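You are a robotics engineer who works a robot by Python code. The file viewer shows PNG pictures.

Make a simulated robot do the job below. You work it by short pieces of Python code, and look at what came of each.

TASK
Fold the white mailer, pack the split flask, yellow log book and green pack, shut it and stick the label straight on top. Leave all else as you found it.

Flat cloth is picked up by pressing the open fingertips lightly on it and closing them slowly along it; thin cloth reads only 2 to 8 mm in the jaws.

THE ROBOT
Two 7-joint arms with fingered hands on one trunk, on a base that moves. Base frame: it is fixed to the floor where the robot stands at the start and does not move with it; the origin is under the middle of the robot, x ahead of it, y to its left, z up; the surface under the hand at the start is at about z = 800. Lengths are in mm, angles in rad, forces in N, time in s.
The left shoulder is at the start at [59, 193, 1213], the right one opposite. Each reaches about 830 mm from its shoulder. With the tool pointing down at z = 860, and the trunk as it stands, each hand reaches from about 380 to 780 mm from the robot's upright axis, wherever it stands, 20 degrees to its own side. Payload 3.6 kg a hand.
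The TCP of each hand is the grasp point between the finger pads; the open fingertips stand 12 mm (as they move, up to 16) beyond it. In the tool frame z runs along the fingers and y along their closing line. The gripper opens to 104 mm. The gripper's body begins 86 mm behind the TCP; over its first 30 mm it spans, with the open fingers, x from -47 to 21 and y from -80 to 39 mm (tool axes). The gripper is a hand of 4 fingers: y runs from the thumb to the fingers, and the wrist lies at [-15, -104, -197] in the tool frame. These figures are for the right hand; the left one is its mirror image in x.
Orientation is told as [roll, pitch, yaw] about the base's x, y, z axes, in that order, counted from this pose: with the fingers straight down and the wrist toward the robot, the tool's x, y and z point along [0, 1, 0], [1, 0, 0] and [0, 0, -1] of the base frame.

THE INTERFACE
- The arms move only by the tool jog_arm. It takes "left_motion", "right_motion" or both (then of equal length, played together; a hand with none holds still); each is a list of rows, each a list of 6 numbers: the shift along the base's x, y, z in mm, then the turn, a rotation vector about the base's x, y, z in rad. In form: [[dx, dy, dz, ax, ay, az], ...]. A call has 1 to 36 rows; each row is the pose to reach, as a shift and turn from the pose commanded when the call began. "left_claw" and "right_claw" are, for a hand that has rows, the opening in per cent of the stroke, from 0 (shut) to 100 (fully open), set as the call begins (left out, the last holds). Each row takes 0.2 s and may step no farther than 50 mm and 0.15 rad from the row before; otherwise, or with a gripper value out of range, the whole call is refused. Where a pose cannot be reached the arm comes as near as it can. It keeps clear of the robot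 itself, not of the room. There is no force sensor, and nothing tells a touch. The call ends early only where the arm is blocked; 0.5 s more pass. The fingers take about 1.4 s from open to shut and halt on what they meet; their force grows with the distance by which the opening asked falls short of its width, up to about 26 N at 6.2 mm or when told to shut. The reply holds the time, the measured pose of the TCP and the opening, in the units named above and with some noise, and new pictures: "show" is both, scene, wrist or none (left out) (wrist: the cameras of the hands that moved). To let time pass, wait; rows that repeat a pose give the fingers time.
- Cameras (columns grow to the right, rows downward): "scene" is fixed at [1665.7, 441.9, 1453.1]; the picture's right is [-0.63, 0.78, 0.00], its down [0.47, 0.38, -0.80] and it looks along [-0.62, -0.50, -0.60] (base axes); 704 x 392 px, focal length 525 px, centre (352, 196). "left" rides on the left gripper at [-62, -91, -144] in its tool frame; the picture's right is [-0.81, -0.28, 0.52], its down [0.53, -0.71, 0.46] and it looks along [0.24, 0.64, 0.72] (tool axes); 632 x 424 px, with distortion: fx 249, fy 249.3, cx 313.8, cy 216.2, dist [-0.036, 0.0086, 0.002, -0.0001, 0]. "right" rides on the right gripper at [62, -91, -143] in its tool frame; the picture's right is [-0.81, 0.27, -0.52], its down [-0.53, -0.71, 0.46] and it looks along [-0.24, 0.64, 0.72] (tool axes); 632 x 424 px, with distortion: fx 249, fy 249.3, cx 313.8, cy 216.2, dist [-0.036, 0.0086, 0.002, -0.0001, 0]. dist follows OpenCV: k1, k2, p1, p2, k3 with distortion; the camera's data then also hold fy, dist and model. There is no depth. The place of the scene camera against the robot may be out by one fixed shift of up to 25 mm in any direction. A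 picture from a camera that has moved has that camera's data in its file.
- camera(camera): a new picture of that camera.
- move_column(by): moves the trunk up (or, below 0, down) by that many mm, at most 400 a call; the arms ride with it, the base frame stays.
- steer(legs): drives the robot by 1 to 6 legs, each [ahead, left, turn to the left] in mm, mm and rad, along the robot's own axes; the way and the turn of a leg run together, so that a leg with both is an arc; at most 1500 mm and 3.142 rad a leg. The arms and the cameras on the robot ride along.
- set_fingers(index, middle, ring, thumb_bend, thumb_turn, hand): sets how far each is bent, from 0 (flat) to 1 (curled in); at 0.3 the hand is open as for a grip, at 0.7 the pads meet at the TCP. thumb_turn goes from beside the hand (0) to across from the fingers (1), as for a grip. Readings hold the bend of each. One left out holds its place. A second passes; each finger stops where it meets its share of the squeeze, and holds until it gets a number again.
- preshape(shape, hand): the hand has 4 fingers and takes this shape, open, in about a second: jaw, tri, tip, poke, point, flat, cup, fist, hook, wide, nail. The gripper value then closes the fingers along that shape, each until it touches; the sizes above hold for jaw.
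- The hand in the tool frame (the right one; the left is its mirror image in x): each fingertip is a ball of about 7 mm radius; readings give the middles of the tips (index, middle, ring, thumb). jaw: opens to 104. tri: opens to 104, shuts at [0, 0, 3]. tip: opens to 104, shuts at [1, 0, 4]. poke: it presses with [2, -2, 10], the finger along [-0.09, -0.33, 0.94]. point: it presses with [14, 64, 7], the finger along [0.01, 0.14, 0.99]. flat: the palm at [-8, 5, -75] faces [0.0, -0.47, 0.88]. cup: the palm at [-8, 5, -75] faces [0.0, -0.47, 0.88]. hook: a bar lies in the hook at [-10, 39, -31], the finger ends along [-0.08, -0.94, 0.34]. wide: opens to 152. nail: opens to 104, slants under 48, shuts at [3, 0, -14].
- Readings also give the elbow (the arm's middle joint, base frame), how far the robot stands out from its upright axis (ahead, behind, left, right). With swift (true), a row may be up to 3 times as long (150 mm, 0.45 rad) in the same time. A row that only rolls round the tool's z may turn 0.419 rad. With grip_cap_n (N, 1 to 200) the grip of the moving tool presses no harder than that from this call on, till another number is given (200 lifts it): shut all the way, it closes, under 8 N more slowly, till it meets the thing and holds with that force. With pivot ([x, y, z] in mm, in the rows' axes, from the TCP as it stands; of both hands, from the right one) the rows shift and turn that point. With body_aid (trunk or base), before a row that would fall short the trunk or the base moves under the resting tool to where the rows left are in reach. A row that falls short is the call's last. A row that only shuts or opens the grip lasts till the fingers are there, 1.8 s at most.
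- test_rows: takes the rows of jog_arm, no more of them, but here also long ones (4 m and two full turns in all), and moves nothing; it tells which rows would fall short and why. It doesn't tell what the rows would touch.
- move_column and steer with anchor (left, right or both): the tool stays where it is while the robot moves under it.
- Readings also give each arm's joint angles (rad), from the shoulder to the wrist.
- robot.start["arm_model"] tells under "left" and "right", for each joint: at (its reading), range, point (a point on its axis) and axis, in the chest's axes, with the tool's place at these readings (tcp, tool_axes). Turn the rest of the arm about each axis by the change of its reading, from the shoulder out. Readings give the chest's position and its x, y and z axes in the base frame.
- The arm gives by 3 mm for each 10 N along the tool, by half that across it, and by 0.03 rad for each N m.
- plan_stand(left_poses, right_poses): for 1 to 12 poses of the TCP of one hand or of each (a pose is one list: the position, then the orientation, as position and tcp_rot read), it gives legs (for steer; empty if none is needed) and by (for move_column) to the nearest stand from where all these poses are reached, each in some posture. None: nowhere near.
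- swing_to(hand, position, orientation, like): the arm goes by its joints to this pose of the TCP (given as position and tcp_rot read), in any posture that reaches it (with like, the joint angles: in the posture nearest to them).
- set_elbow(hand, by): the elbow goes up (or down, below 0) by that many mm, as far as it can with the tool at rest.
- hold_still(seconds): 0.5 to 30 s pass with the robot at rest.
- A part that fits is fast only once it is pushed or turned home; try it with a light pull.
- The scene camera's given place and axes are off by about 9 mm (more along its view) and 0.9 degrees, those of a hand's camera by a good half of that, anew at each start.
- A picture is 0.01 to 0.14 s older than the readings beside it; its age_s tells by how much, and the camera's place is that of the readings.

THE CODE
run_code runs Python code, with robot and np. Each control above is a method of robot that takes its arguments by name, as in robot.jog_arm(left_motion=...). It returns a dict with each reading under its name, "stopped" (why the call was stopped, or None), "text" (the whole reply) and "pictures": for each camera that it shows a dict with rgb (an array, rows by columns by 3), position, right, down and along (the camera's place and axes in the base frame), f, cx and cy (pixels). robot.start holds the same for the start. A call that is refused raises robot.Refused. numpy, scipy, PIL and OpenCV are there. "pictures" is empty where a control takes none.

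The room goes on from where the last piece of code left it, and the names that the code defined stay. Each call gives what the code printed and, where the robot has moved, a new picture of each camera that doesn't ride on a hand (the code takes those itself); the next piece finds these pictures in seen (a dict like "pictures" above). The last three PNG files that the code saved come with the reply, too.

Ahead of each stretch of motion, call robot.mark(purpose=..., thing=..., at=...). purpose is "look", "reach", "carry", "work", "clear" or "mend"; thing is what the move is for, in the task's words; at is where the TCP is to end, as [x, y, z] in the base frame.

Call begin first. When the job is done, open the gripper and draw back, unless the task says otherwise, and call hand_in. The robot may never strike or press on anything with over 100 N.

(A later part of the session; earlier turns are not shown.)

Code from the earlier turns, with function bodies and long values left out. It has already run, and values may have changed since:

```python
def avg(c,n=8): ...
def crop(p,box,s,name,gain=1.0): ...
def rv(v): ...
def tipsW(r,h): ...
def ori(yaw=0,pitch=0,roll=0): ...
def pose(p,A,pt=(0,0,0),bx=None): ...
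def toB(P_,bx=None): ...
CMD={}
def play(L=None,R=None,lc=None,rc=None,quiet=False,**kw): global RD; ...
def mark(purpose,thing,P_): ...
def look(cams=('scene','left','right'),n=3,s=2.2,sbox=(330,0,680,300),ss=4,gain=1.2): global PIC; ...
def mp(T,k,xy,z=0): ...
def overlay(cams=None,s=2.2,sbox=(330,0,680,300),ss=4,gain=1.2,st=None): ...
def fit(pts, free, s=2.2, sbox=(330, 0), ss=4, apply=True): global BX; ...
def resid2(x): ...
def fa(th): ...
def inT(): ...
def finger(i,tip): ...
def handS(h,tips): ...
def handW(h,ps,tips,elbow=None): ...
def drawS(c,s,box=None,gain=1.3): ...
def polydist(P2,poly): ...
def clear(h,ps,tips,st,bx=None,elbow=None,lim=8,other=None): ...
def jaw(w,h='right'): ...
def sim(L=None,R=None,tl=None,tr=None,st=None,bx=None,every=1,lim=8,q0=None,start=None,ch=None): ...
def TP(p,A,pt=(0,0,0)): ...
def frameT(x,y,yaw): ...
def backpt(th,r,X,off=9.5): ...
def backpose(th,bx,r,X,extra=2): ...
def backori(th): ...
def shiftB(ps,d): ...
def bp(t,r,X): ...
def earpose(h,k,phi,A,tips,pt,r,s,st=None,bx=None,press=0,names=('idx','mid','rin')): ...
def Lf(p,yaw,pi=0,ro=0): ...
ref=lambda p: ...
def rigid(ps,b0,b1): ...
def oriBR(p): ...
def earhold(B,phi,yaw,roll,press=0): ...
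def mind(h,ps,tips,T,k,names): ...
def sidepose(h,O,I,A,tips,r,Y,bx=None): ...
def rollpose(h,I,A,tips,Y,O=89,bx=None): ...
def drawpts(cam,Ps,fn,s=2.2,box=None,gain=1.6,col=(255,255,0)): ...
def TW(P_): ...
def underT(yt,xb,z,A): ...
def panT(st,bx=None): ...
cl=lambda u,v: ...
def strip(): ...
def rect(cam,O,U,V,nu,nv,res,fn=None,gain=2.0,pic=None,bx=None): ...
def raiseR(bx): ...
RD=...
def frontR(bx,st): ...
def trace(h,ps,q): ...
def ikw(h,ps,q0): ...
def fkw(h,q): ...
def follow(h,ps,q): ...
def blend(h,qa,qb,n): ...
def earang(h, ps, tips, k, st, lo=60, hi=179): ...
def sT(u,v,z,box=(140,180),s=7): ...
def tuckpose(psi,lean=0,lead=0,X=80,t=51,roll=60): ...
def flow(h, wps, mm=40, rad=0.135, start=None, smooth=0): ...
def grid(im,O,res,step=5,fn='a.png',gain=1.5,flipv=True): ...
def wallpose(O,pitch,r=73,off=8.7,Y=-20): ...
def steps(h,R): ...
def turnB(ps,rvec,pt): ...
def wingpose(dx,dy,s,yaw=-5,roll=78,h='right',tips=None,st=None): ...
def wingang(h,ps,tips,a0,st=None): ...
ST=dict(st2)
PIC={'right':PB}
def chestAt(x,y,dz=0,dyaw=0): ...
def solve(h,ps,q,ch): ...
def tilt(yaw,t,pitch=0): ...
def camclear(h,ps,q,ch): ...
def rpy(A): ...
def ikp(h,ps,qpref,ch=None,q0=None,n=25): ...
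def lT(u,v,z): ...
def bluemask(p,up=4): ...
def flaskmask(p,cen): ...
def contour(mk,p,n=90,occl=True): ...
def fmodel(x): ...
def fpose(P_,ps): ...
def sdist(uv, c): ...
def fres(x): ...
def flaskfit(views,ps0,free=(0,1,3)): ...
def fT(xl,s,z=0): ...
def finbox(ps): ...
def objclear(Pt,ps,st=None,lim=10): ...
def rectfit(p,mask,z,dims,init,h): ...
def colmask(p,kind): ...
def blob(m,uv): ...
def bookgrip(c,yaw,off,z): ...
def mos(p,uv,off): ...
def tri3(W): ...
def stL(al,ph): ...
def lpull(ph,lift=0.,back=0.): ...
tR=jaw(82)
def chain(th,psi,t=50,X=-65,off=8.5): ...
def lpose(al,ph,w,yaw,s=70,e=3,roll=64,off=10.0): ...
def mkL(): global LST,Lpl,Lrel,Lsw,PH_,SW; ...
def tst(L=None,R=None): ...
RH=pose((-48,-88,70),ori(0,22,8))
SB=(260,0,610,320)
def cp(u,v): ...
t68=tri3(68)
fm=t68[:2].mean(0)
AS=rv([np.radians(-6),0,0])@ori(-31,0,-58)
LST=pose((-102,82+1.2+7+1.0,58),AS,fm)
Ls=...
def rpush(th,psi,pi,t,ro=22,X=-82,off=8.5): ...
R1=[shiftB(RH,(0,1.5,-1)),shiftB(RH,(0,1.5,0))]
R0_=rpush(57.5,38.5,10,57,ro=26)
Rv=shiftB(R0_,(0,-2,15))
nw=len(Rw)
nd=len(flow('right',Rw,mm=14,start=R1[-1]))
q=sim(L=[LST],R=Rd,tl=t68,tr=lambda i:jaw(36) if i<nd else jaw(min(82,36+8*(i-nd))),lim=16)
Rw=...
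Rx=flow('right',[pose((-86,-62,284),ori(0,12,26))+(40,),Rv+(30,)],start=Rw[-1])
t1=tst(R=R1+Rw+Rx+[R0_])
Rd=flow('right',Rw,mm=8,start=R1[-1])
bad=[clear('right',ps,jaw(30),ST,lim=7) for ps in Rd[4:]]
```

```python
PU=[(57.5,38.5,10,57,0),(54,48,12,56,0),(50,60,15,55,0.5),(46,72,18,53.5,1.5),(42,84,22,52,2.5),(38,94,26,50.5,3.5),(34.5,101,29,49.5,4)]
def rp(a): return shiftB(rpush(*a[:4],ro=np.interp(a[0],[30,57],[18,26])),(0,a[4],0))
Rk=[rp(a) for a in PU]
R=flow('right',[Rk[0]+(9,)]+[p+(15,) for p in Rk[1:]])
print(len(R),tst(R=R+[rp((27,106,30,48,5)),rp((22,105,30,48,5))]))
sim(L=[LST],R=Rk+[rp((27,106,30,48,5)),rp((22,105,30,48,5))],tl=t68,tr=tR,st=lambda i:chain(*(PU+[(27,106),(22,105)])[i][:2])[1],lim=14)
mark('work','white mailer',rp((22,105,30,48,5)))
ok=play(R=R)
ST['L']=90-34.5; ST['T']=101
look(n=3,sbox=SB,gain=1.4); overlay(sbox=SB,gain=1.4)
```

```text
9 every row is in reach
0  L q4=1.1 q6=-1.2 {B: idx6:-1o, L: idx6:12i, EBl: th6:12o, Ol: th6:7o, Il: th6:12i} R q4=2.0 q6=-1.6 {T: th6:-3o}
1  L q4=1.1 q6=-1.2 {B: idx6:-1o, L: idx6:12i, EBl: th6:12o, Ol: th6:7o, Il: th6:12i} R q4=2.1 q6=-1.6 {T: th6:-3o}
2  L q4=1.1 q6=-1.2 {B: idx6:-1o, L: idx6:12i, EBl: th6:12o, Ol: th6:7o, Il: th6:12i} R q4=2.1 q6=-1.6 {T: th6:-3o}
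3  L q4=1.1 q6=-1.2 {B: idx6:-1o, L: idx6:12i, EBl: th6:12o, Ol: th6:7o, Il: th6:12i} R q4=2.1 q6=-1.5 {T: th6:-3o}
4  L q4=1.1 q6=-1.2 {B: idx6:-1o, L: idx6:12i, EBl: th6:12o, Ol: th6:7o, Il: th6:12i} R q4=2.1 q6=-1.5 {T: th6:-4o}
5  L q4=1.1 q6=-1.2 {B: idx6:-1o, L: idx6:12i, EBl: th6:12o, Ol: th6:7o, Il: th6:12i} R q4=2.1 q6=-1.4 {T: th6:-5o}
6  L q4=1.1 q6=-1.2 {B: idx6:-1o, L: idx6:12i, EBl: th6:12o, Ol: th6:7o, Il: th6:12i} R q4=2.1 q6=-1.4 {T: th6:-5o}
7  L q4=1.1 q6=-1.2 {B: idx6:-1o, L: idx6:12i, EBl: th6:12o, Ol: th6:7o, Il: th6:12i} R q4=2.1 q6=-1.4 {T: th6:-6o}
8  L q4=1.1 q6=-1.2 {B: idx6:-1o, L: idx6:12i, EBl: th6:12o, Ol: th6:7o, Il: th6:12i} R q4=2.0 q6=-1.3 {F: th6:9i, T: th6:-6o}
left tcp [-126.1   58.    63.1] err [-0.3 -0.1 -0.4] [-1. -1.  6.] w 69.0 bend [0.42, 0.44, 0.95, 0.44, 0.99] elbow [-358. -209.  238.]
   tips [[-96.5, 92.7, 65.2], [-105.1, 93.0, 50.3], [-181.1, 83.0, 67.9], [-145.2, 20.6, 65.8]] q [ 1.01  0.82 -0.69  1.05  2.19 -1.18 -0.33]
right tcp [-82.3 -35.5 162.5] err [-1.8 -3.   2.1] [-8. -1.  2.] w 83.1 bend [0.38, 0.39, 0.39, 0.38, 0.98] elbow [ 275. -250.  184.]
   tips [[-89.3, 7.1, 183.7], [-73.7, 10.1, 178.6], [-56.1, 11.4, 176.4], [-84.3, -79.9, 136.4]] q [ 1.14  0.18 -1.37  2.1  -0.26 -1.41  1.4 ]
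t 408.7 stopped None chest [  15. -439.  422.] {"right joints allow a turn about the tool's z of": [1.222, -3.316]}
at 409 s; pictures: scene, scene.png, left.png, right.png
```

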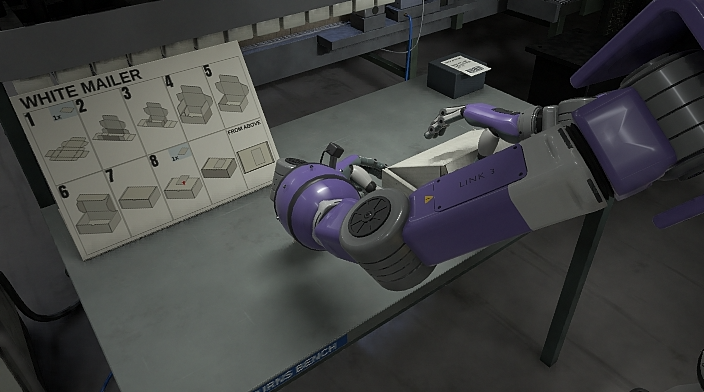

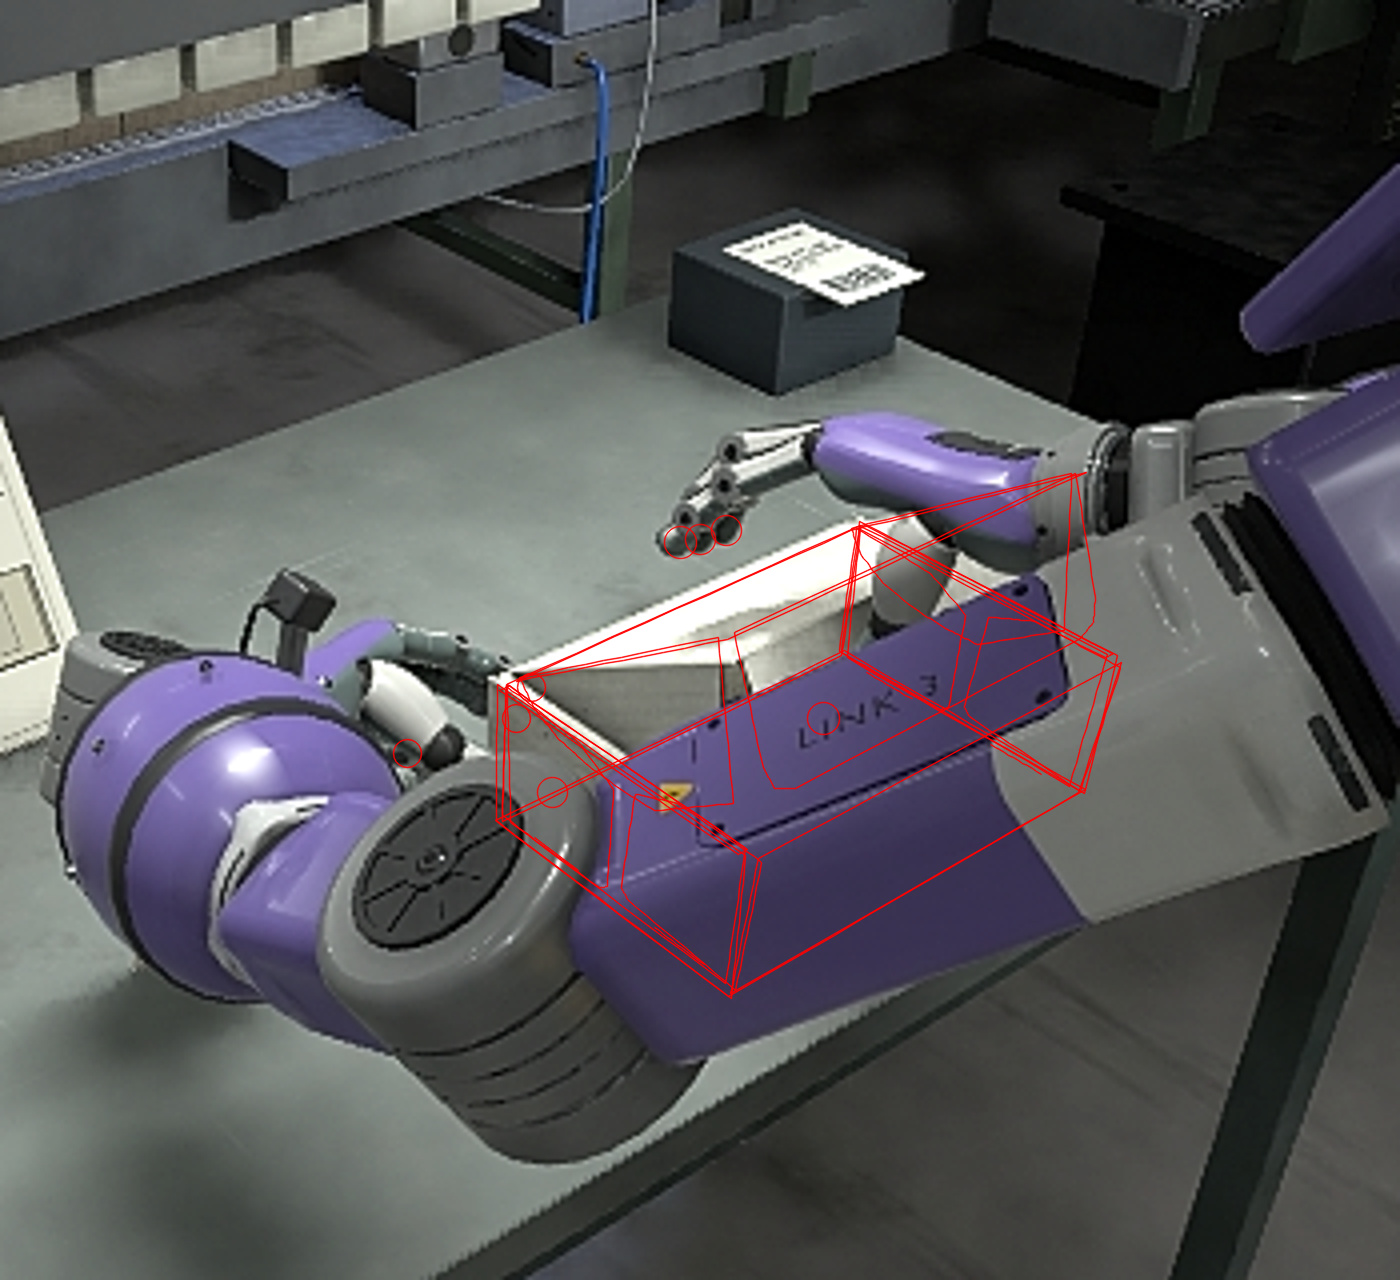

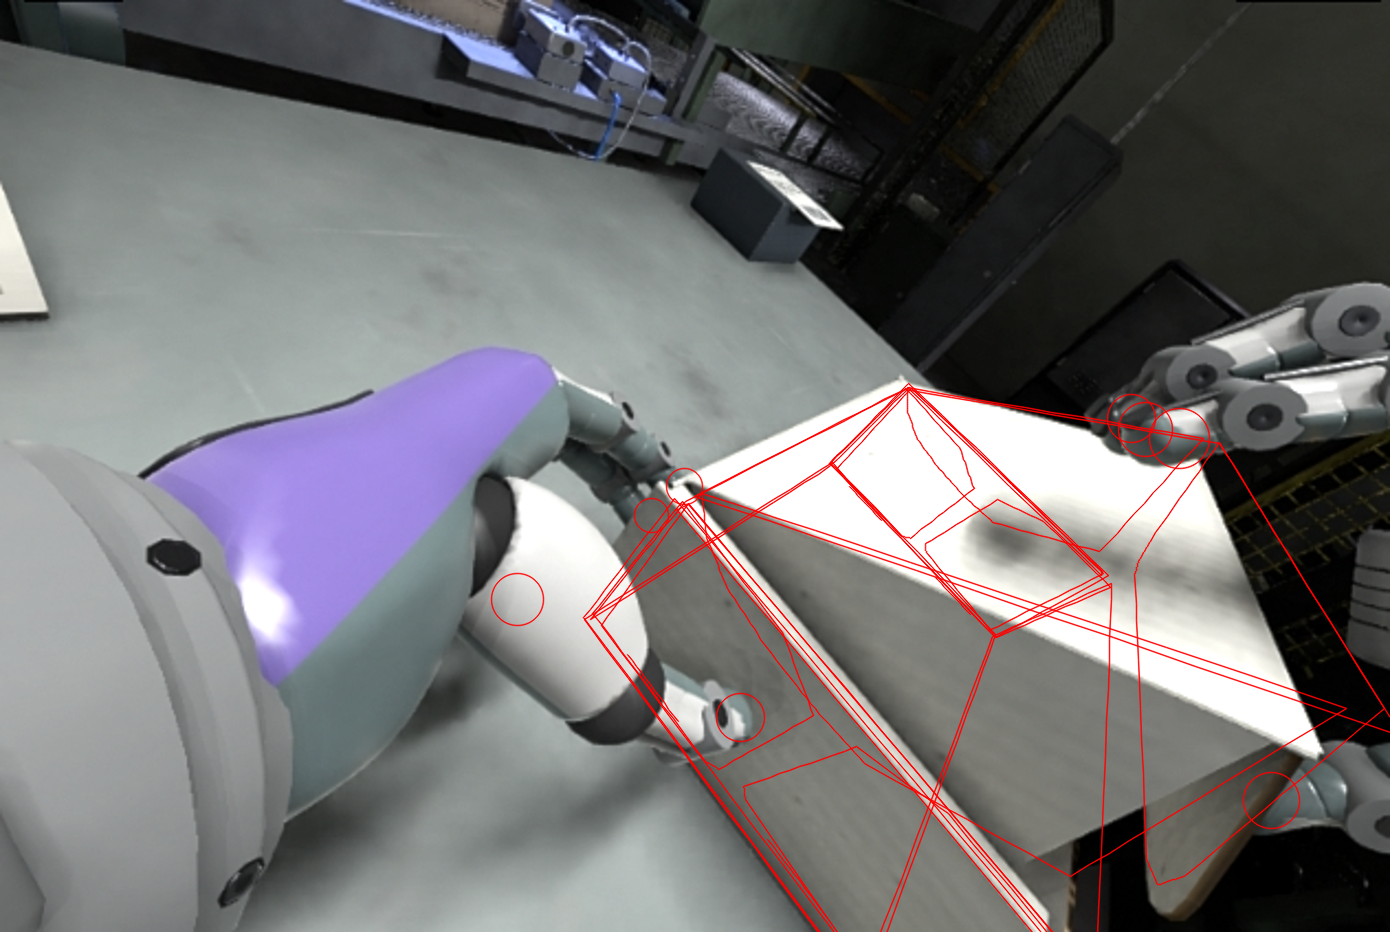

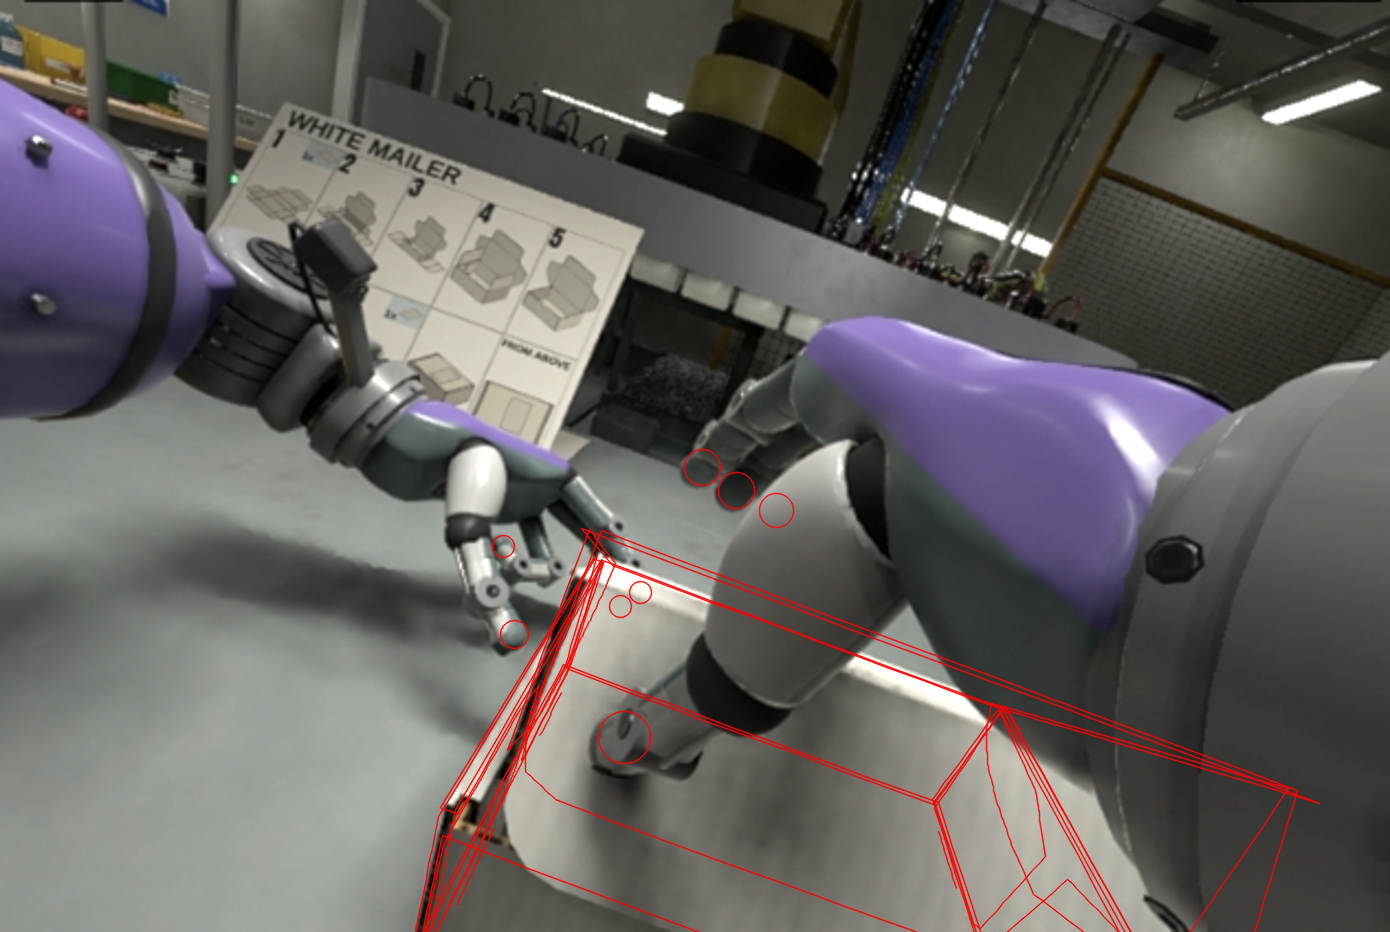

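```python
crop(PIC['left'],(280,150,632,424),4,'a.png',1.3); crop(PIC['right'],(160,220,440,424),5,'b.png',1.4)
def cl(u,v): return ((280+u/4)*2.2,(150+v/4)*2.2)
def cr(u,v): return ((160+u/5)*2.2,(220+v/5)*2.2)
```

```text
at 409 s; pictures: a.png, b.png
```

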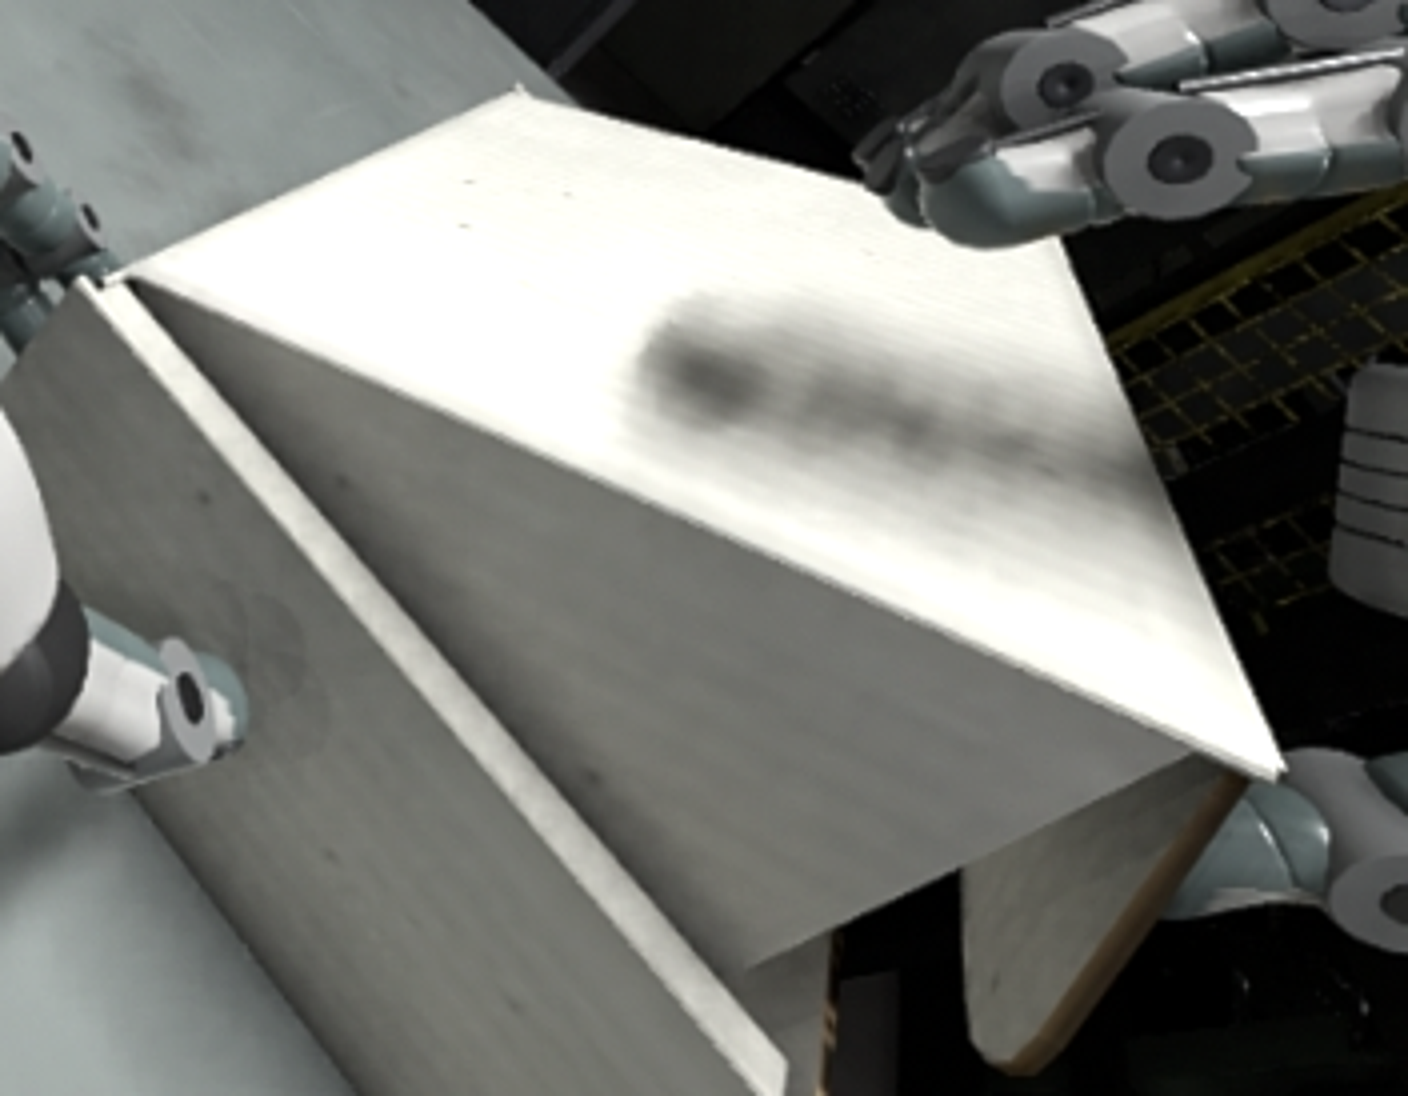

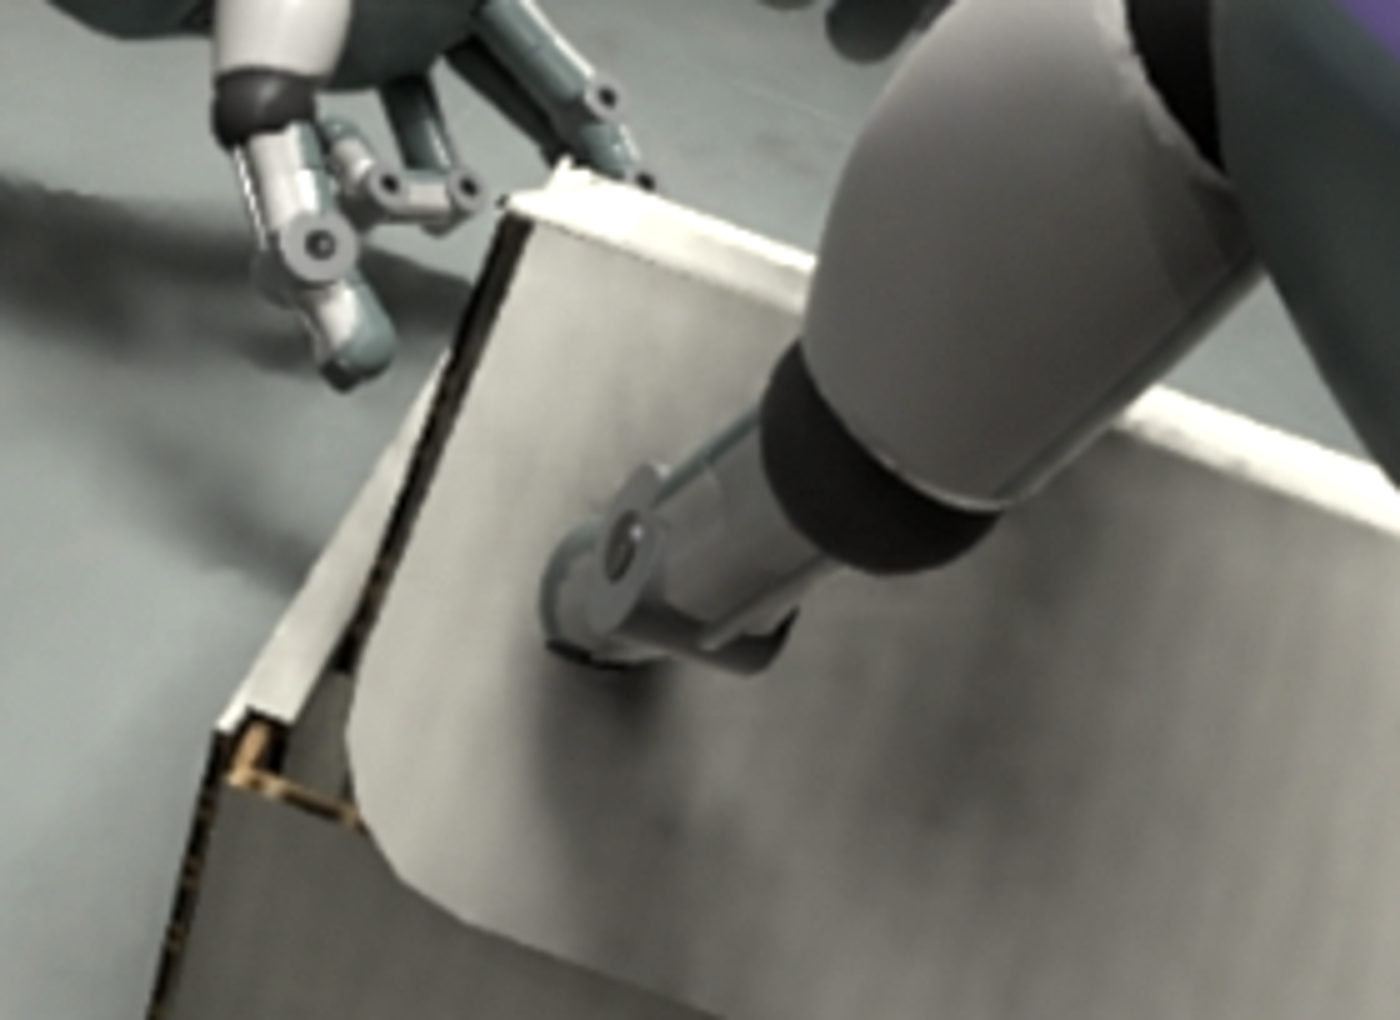

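```python
pts=[('left','L',(-116.5,325),cl(1277,775)),('left','L',(-116.5,165),cl(135,280)),('left','L',(116.5,165),cl(520,97)),('left','Wl',(-189.1,291.9),cl(745,970)),('left','T',(-104,397),cl(1015,1070)),
('right','L',(-116.5,325),cr(505,212)),('right','F',(-123.2,-164.8),cr(235,775)),('right','T',(-111,381),cr(347,740)),('right','T',(-93,401.5),cr(467,920)),('right','T',(-104,397),cr(400,880)),
('scene','L',(-116.5,325),(733,663)),('scene','L',(-116.5,165),(512,675))]
fit(pts,['x','y','yaw','L','T','F'],sbox=SB); inT()
T=panT(ST)
print('tip',toB(mp(T,'T',(0,401.5),-2.4)).round(1),'wall top inner',toB(mp(T,'F',(0,-164.8),0)).round(1),'E',toB(mp(T,'T',(0,325),0)).round(1))
th=tipsW(RD,'right')[3]; print('thumb on tuck',((th-T['T'][1])@T['T'][0]-[0,325,0]).round(1),toB(th).round(1))
overlay(('left','right'),gain=1.2)
```

```text
{'x': 4.1, 'y': 5.5, 'yaw': 0.7, 'L': 61.7, 'T': 84.0, 'F': 86.3} res [ 4.3  0.9  1.7  6.2  0.6  3.9  5.4 13.6  1.1  7.3  2.8  0.9]
box in table frame [-116.5   22.     0. ] 0.5
tip [   0.  -102.9   97.4] wall top inner [  0.  -86.1  84. ] E [ -0.  -57.9 159.3]
thumb on tuck [-89.4  33.8  -9. ] [-89.4 -84.3 136.4]
at 409 s; pictures: left.png, right.png
```

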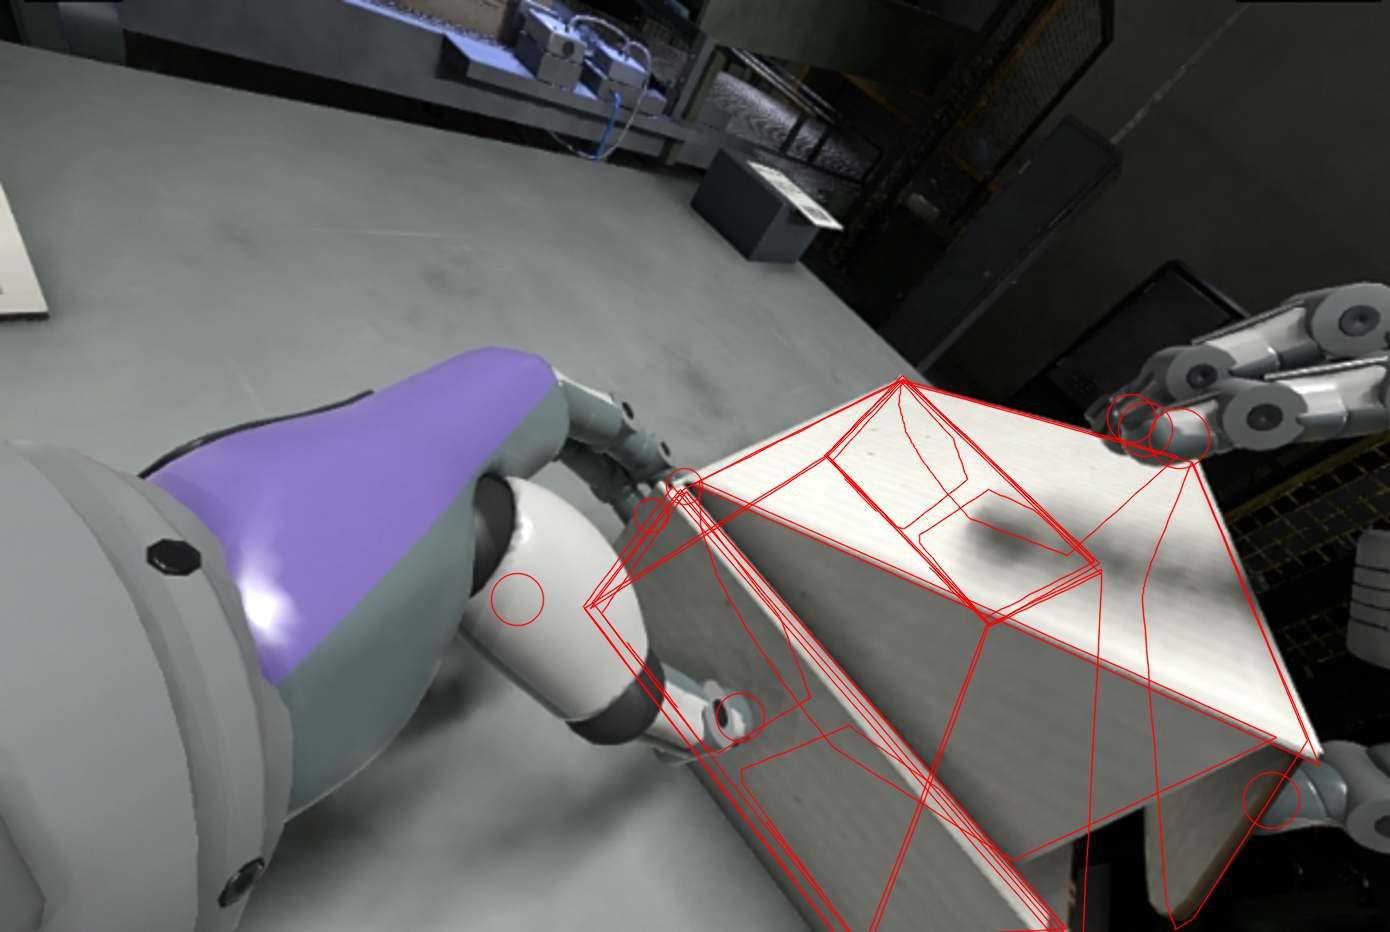

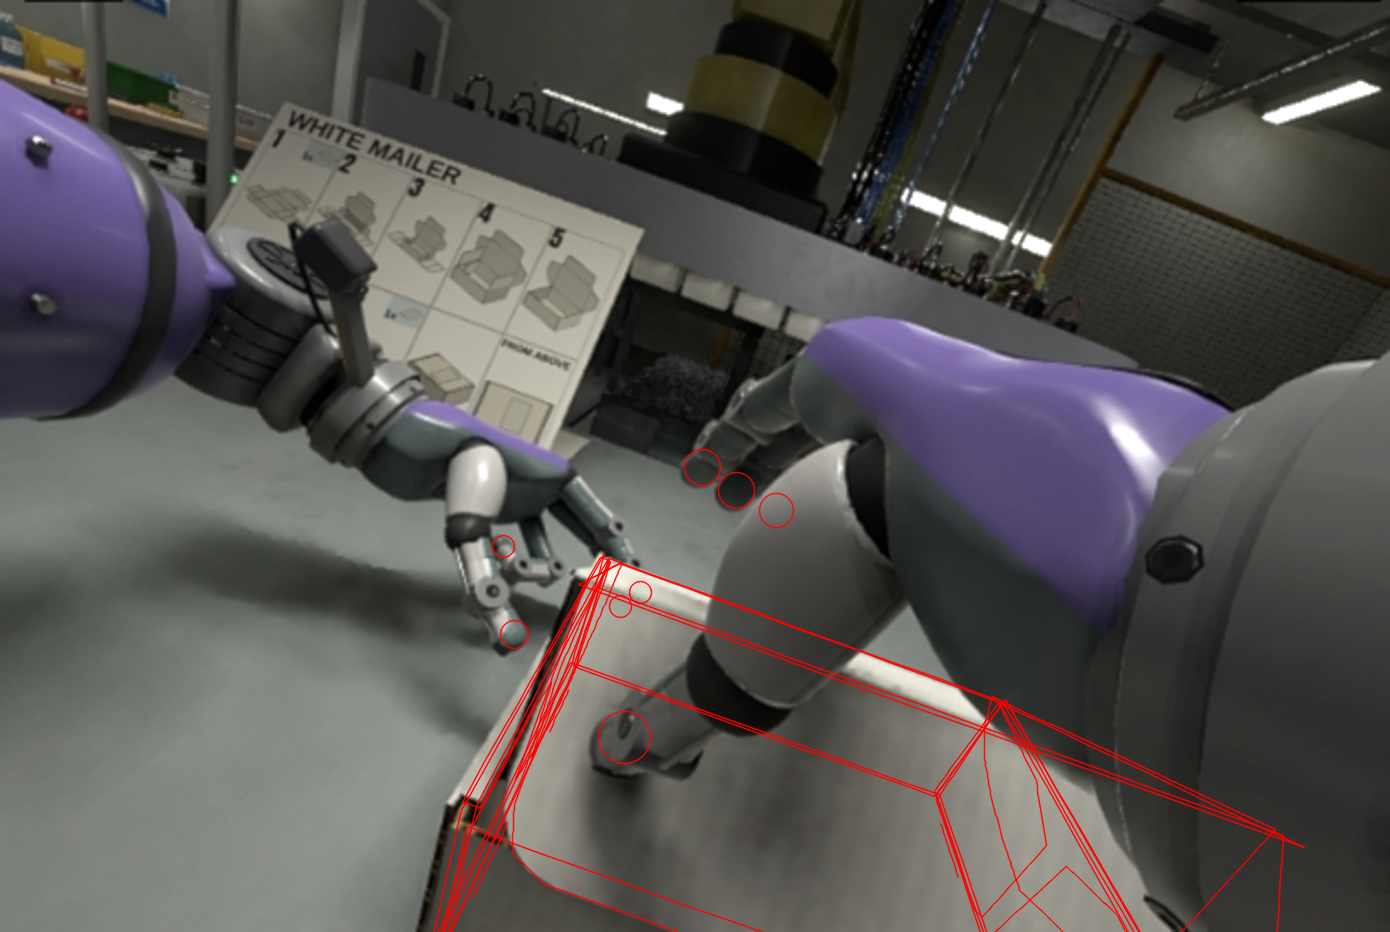

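```python
c0=CMD['right']
R=[shiftB(c0,(0,3.3*i,0.25*i)) for i in (1,2,3)]
ok=play(R=R)
look(('left','right'),n=3)
crop(PIC['left'],(280,150,632,424),4,'left.png',1.3); crop(PIC['right'],(160,220,440,424),5,'right.png',1.4)
```

```text
left tcp [-130.9   56.    62.6] err [-1.6  1.9 -0.9] [-0. -2.  8.] w 67.3 bend [0.43, 0.44, 0.95, 0.44, 0.99] elbow [-365. -210.  238.]
   tips [[-102.2, 88.3, 63.9], [-111.7, 89.2, 49.1], [-185.7, 81.5, 67.4], [-150.4, 18.7, 65.2]] q [ 1.02  0.82 -0.69  1.05  2.19 -1.17 -0.33]
right tcp [-87.1 -29.1 162.7] err [-2.  -2.   1.6] [-8. -1.  2.] w 81.8 bend [0.38, 0.39, 0.39, 0.39, 0.99] elbow [ 262. -258.  182.]
   tips [[-93.6, 13.6, 183.9], [-77.9, 16.4, 178.8], [-60.3, 17.5, 176.6], [-87.9, -70.1, 136.8]] q [ 1.15  0.18 -1.36  2.07 -0.25 -1.39  1.4 ]
t 410.0 stopped None chest [   6. -444.  422.] {"right joints allow a turn about the tool's z of": [1.222, -3.142]}
at 410 s; pictures: scene, left.png, right.png
```

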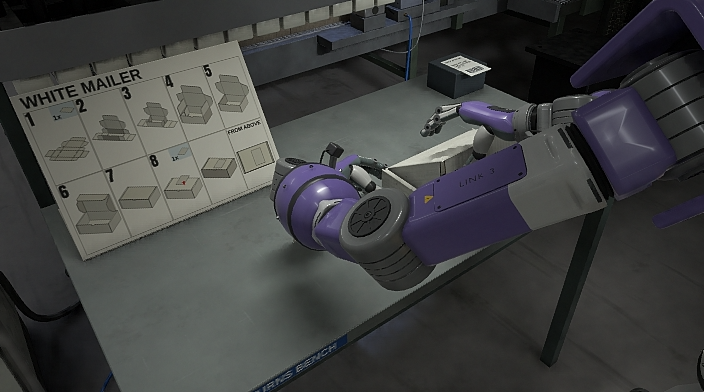

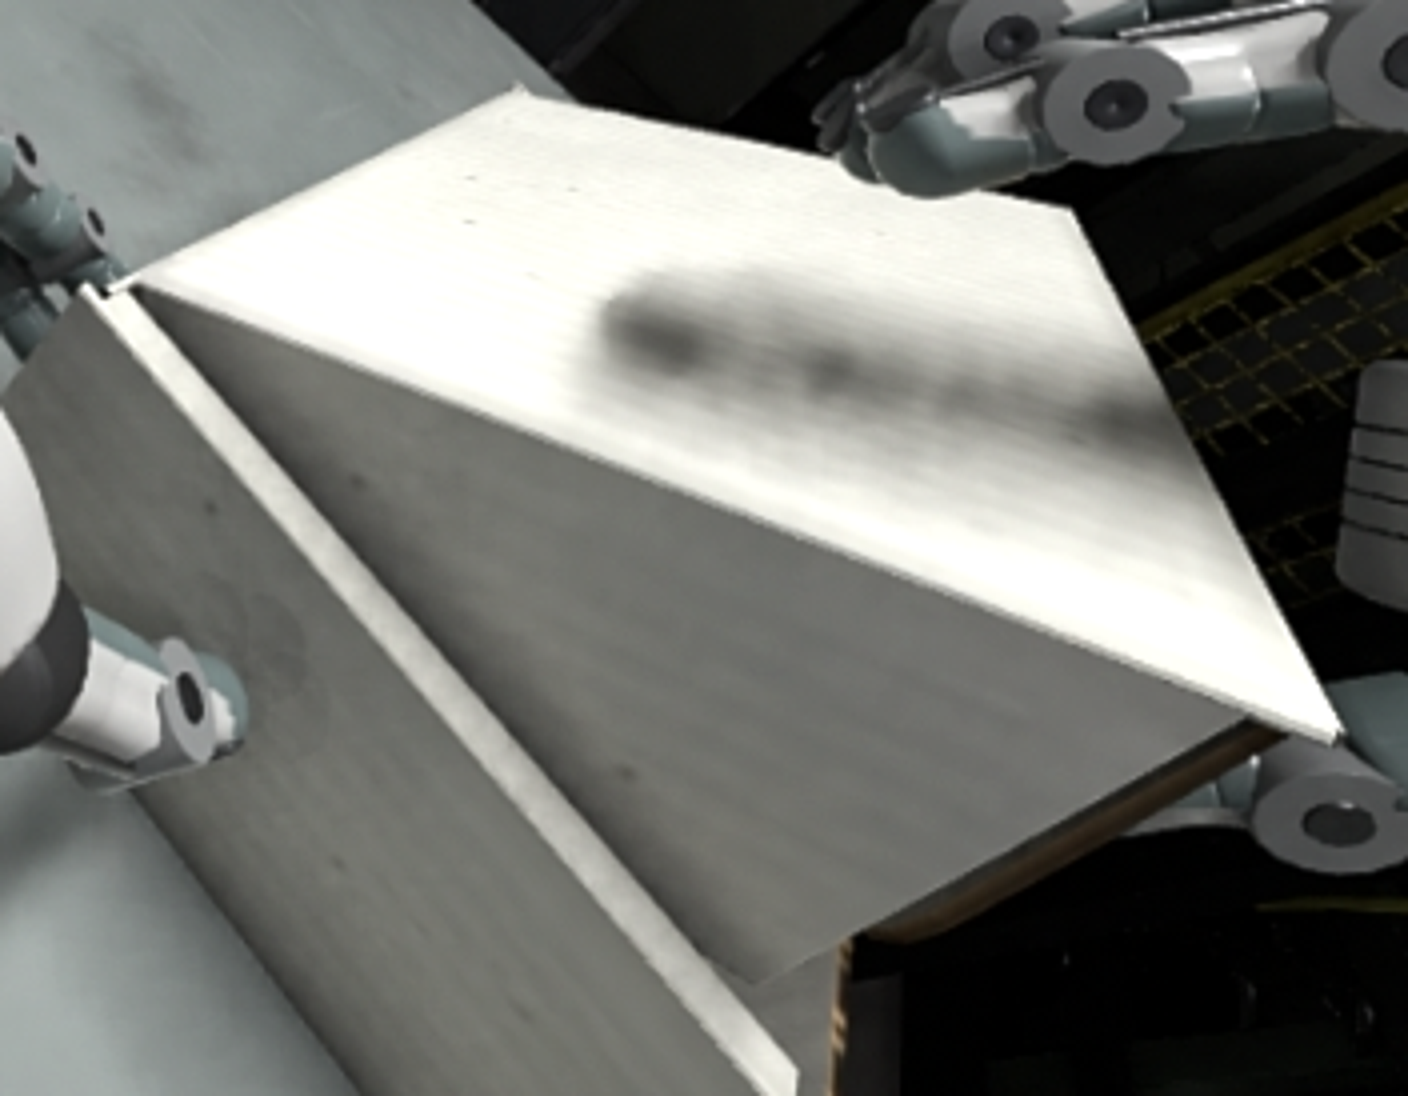

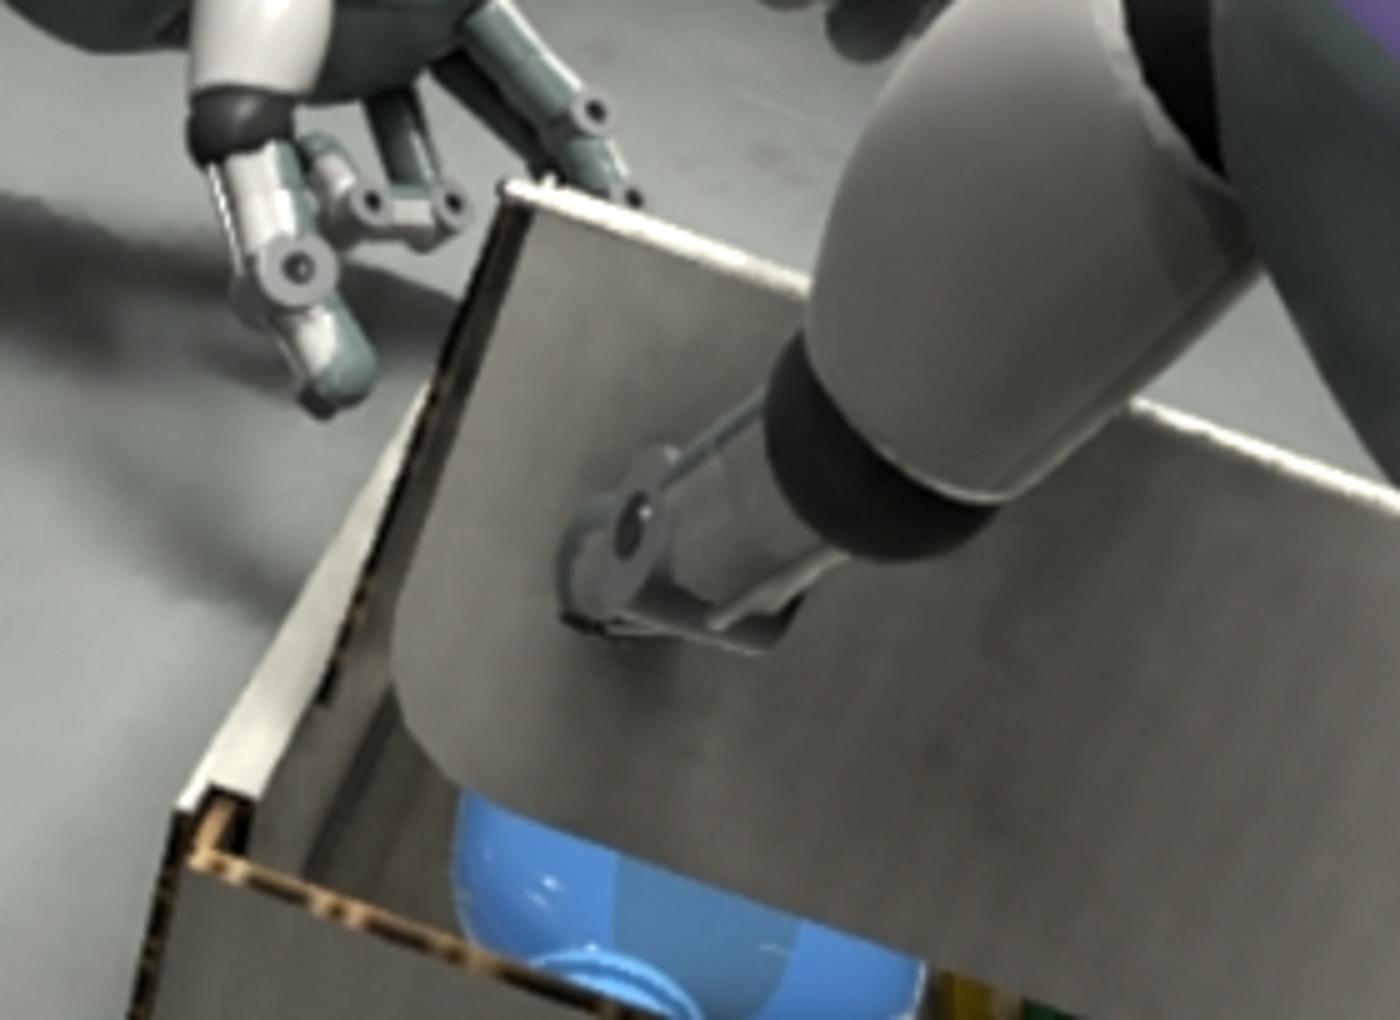

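```python
PIC['scene']=avg('scene',3)
pts=[('left','L',(-116.5,325),cl(1335,737)),('left','L',(116.5,325),cl(1072,212)),('left','L',(-116.5,165),cl(142,285)),('left','L',(116.5,165),cl(522,97)),('left','Wl',(-189.1,291.9),cl(760,983)),
('right','L',(-116.5,325),cr(507,192)),('right','F',(-123.2,-164.8),cr(197,857)),('right','T',(-104,397),cr(422,755)),('right','T',(-93,401.5),cr(470,792)),('right','Wl',(-189.1,291.9),cr(322,705))]
fit(pts,['x','y','yaw','L','T'],sbox=SB); inT()
T=panT(ST)
print('tip',toB(mp(T,'T',(0,401.5),-2.4)).round(1),'wall top inner',toB(mp(T,'F',(0,-164.8),0)).round(1),'E',toB(mp(T,'T',(0,325),0)).round(1))
th=tipsW(RD,'right')[3]; print('thumb on tuck',((th-T['T'][1])@T['T'][0]-[0,325,0]).round(1),toB(th).round(1))
overlay(('left','right'),gain=1.2)
```

```text
{'x': -1.7, 'y': -0.2, 'yaw': -0.5, 'L': 58.3, 'T': 105.2} res [2.7 1.7 1.8 0.7 4.5 1.7 1.7 3.4 3.3 4.5]
box in table frame [-118.2   21.8    0. ] 0.1
tip [  0.  -77.   95.3] wall top inner [ -0.  -86.1  84. ] E [  0.  -52.9 168. ]
thumb on tuck [-85.6  35.   -8.1] [-85.6 -70.7 136.8]
at 410 s; pictures: left.png, right.png
```

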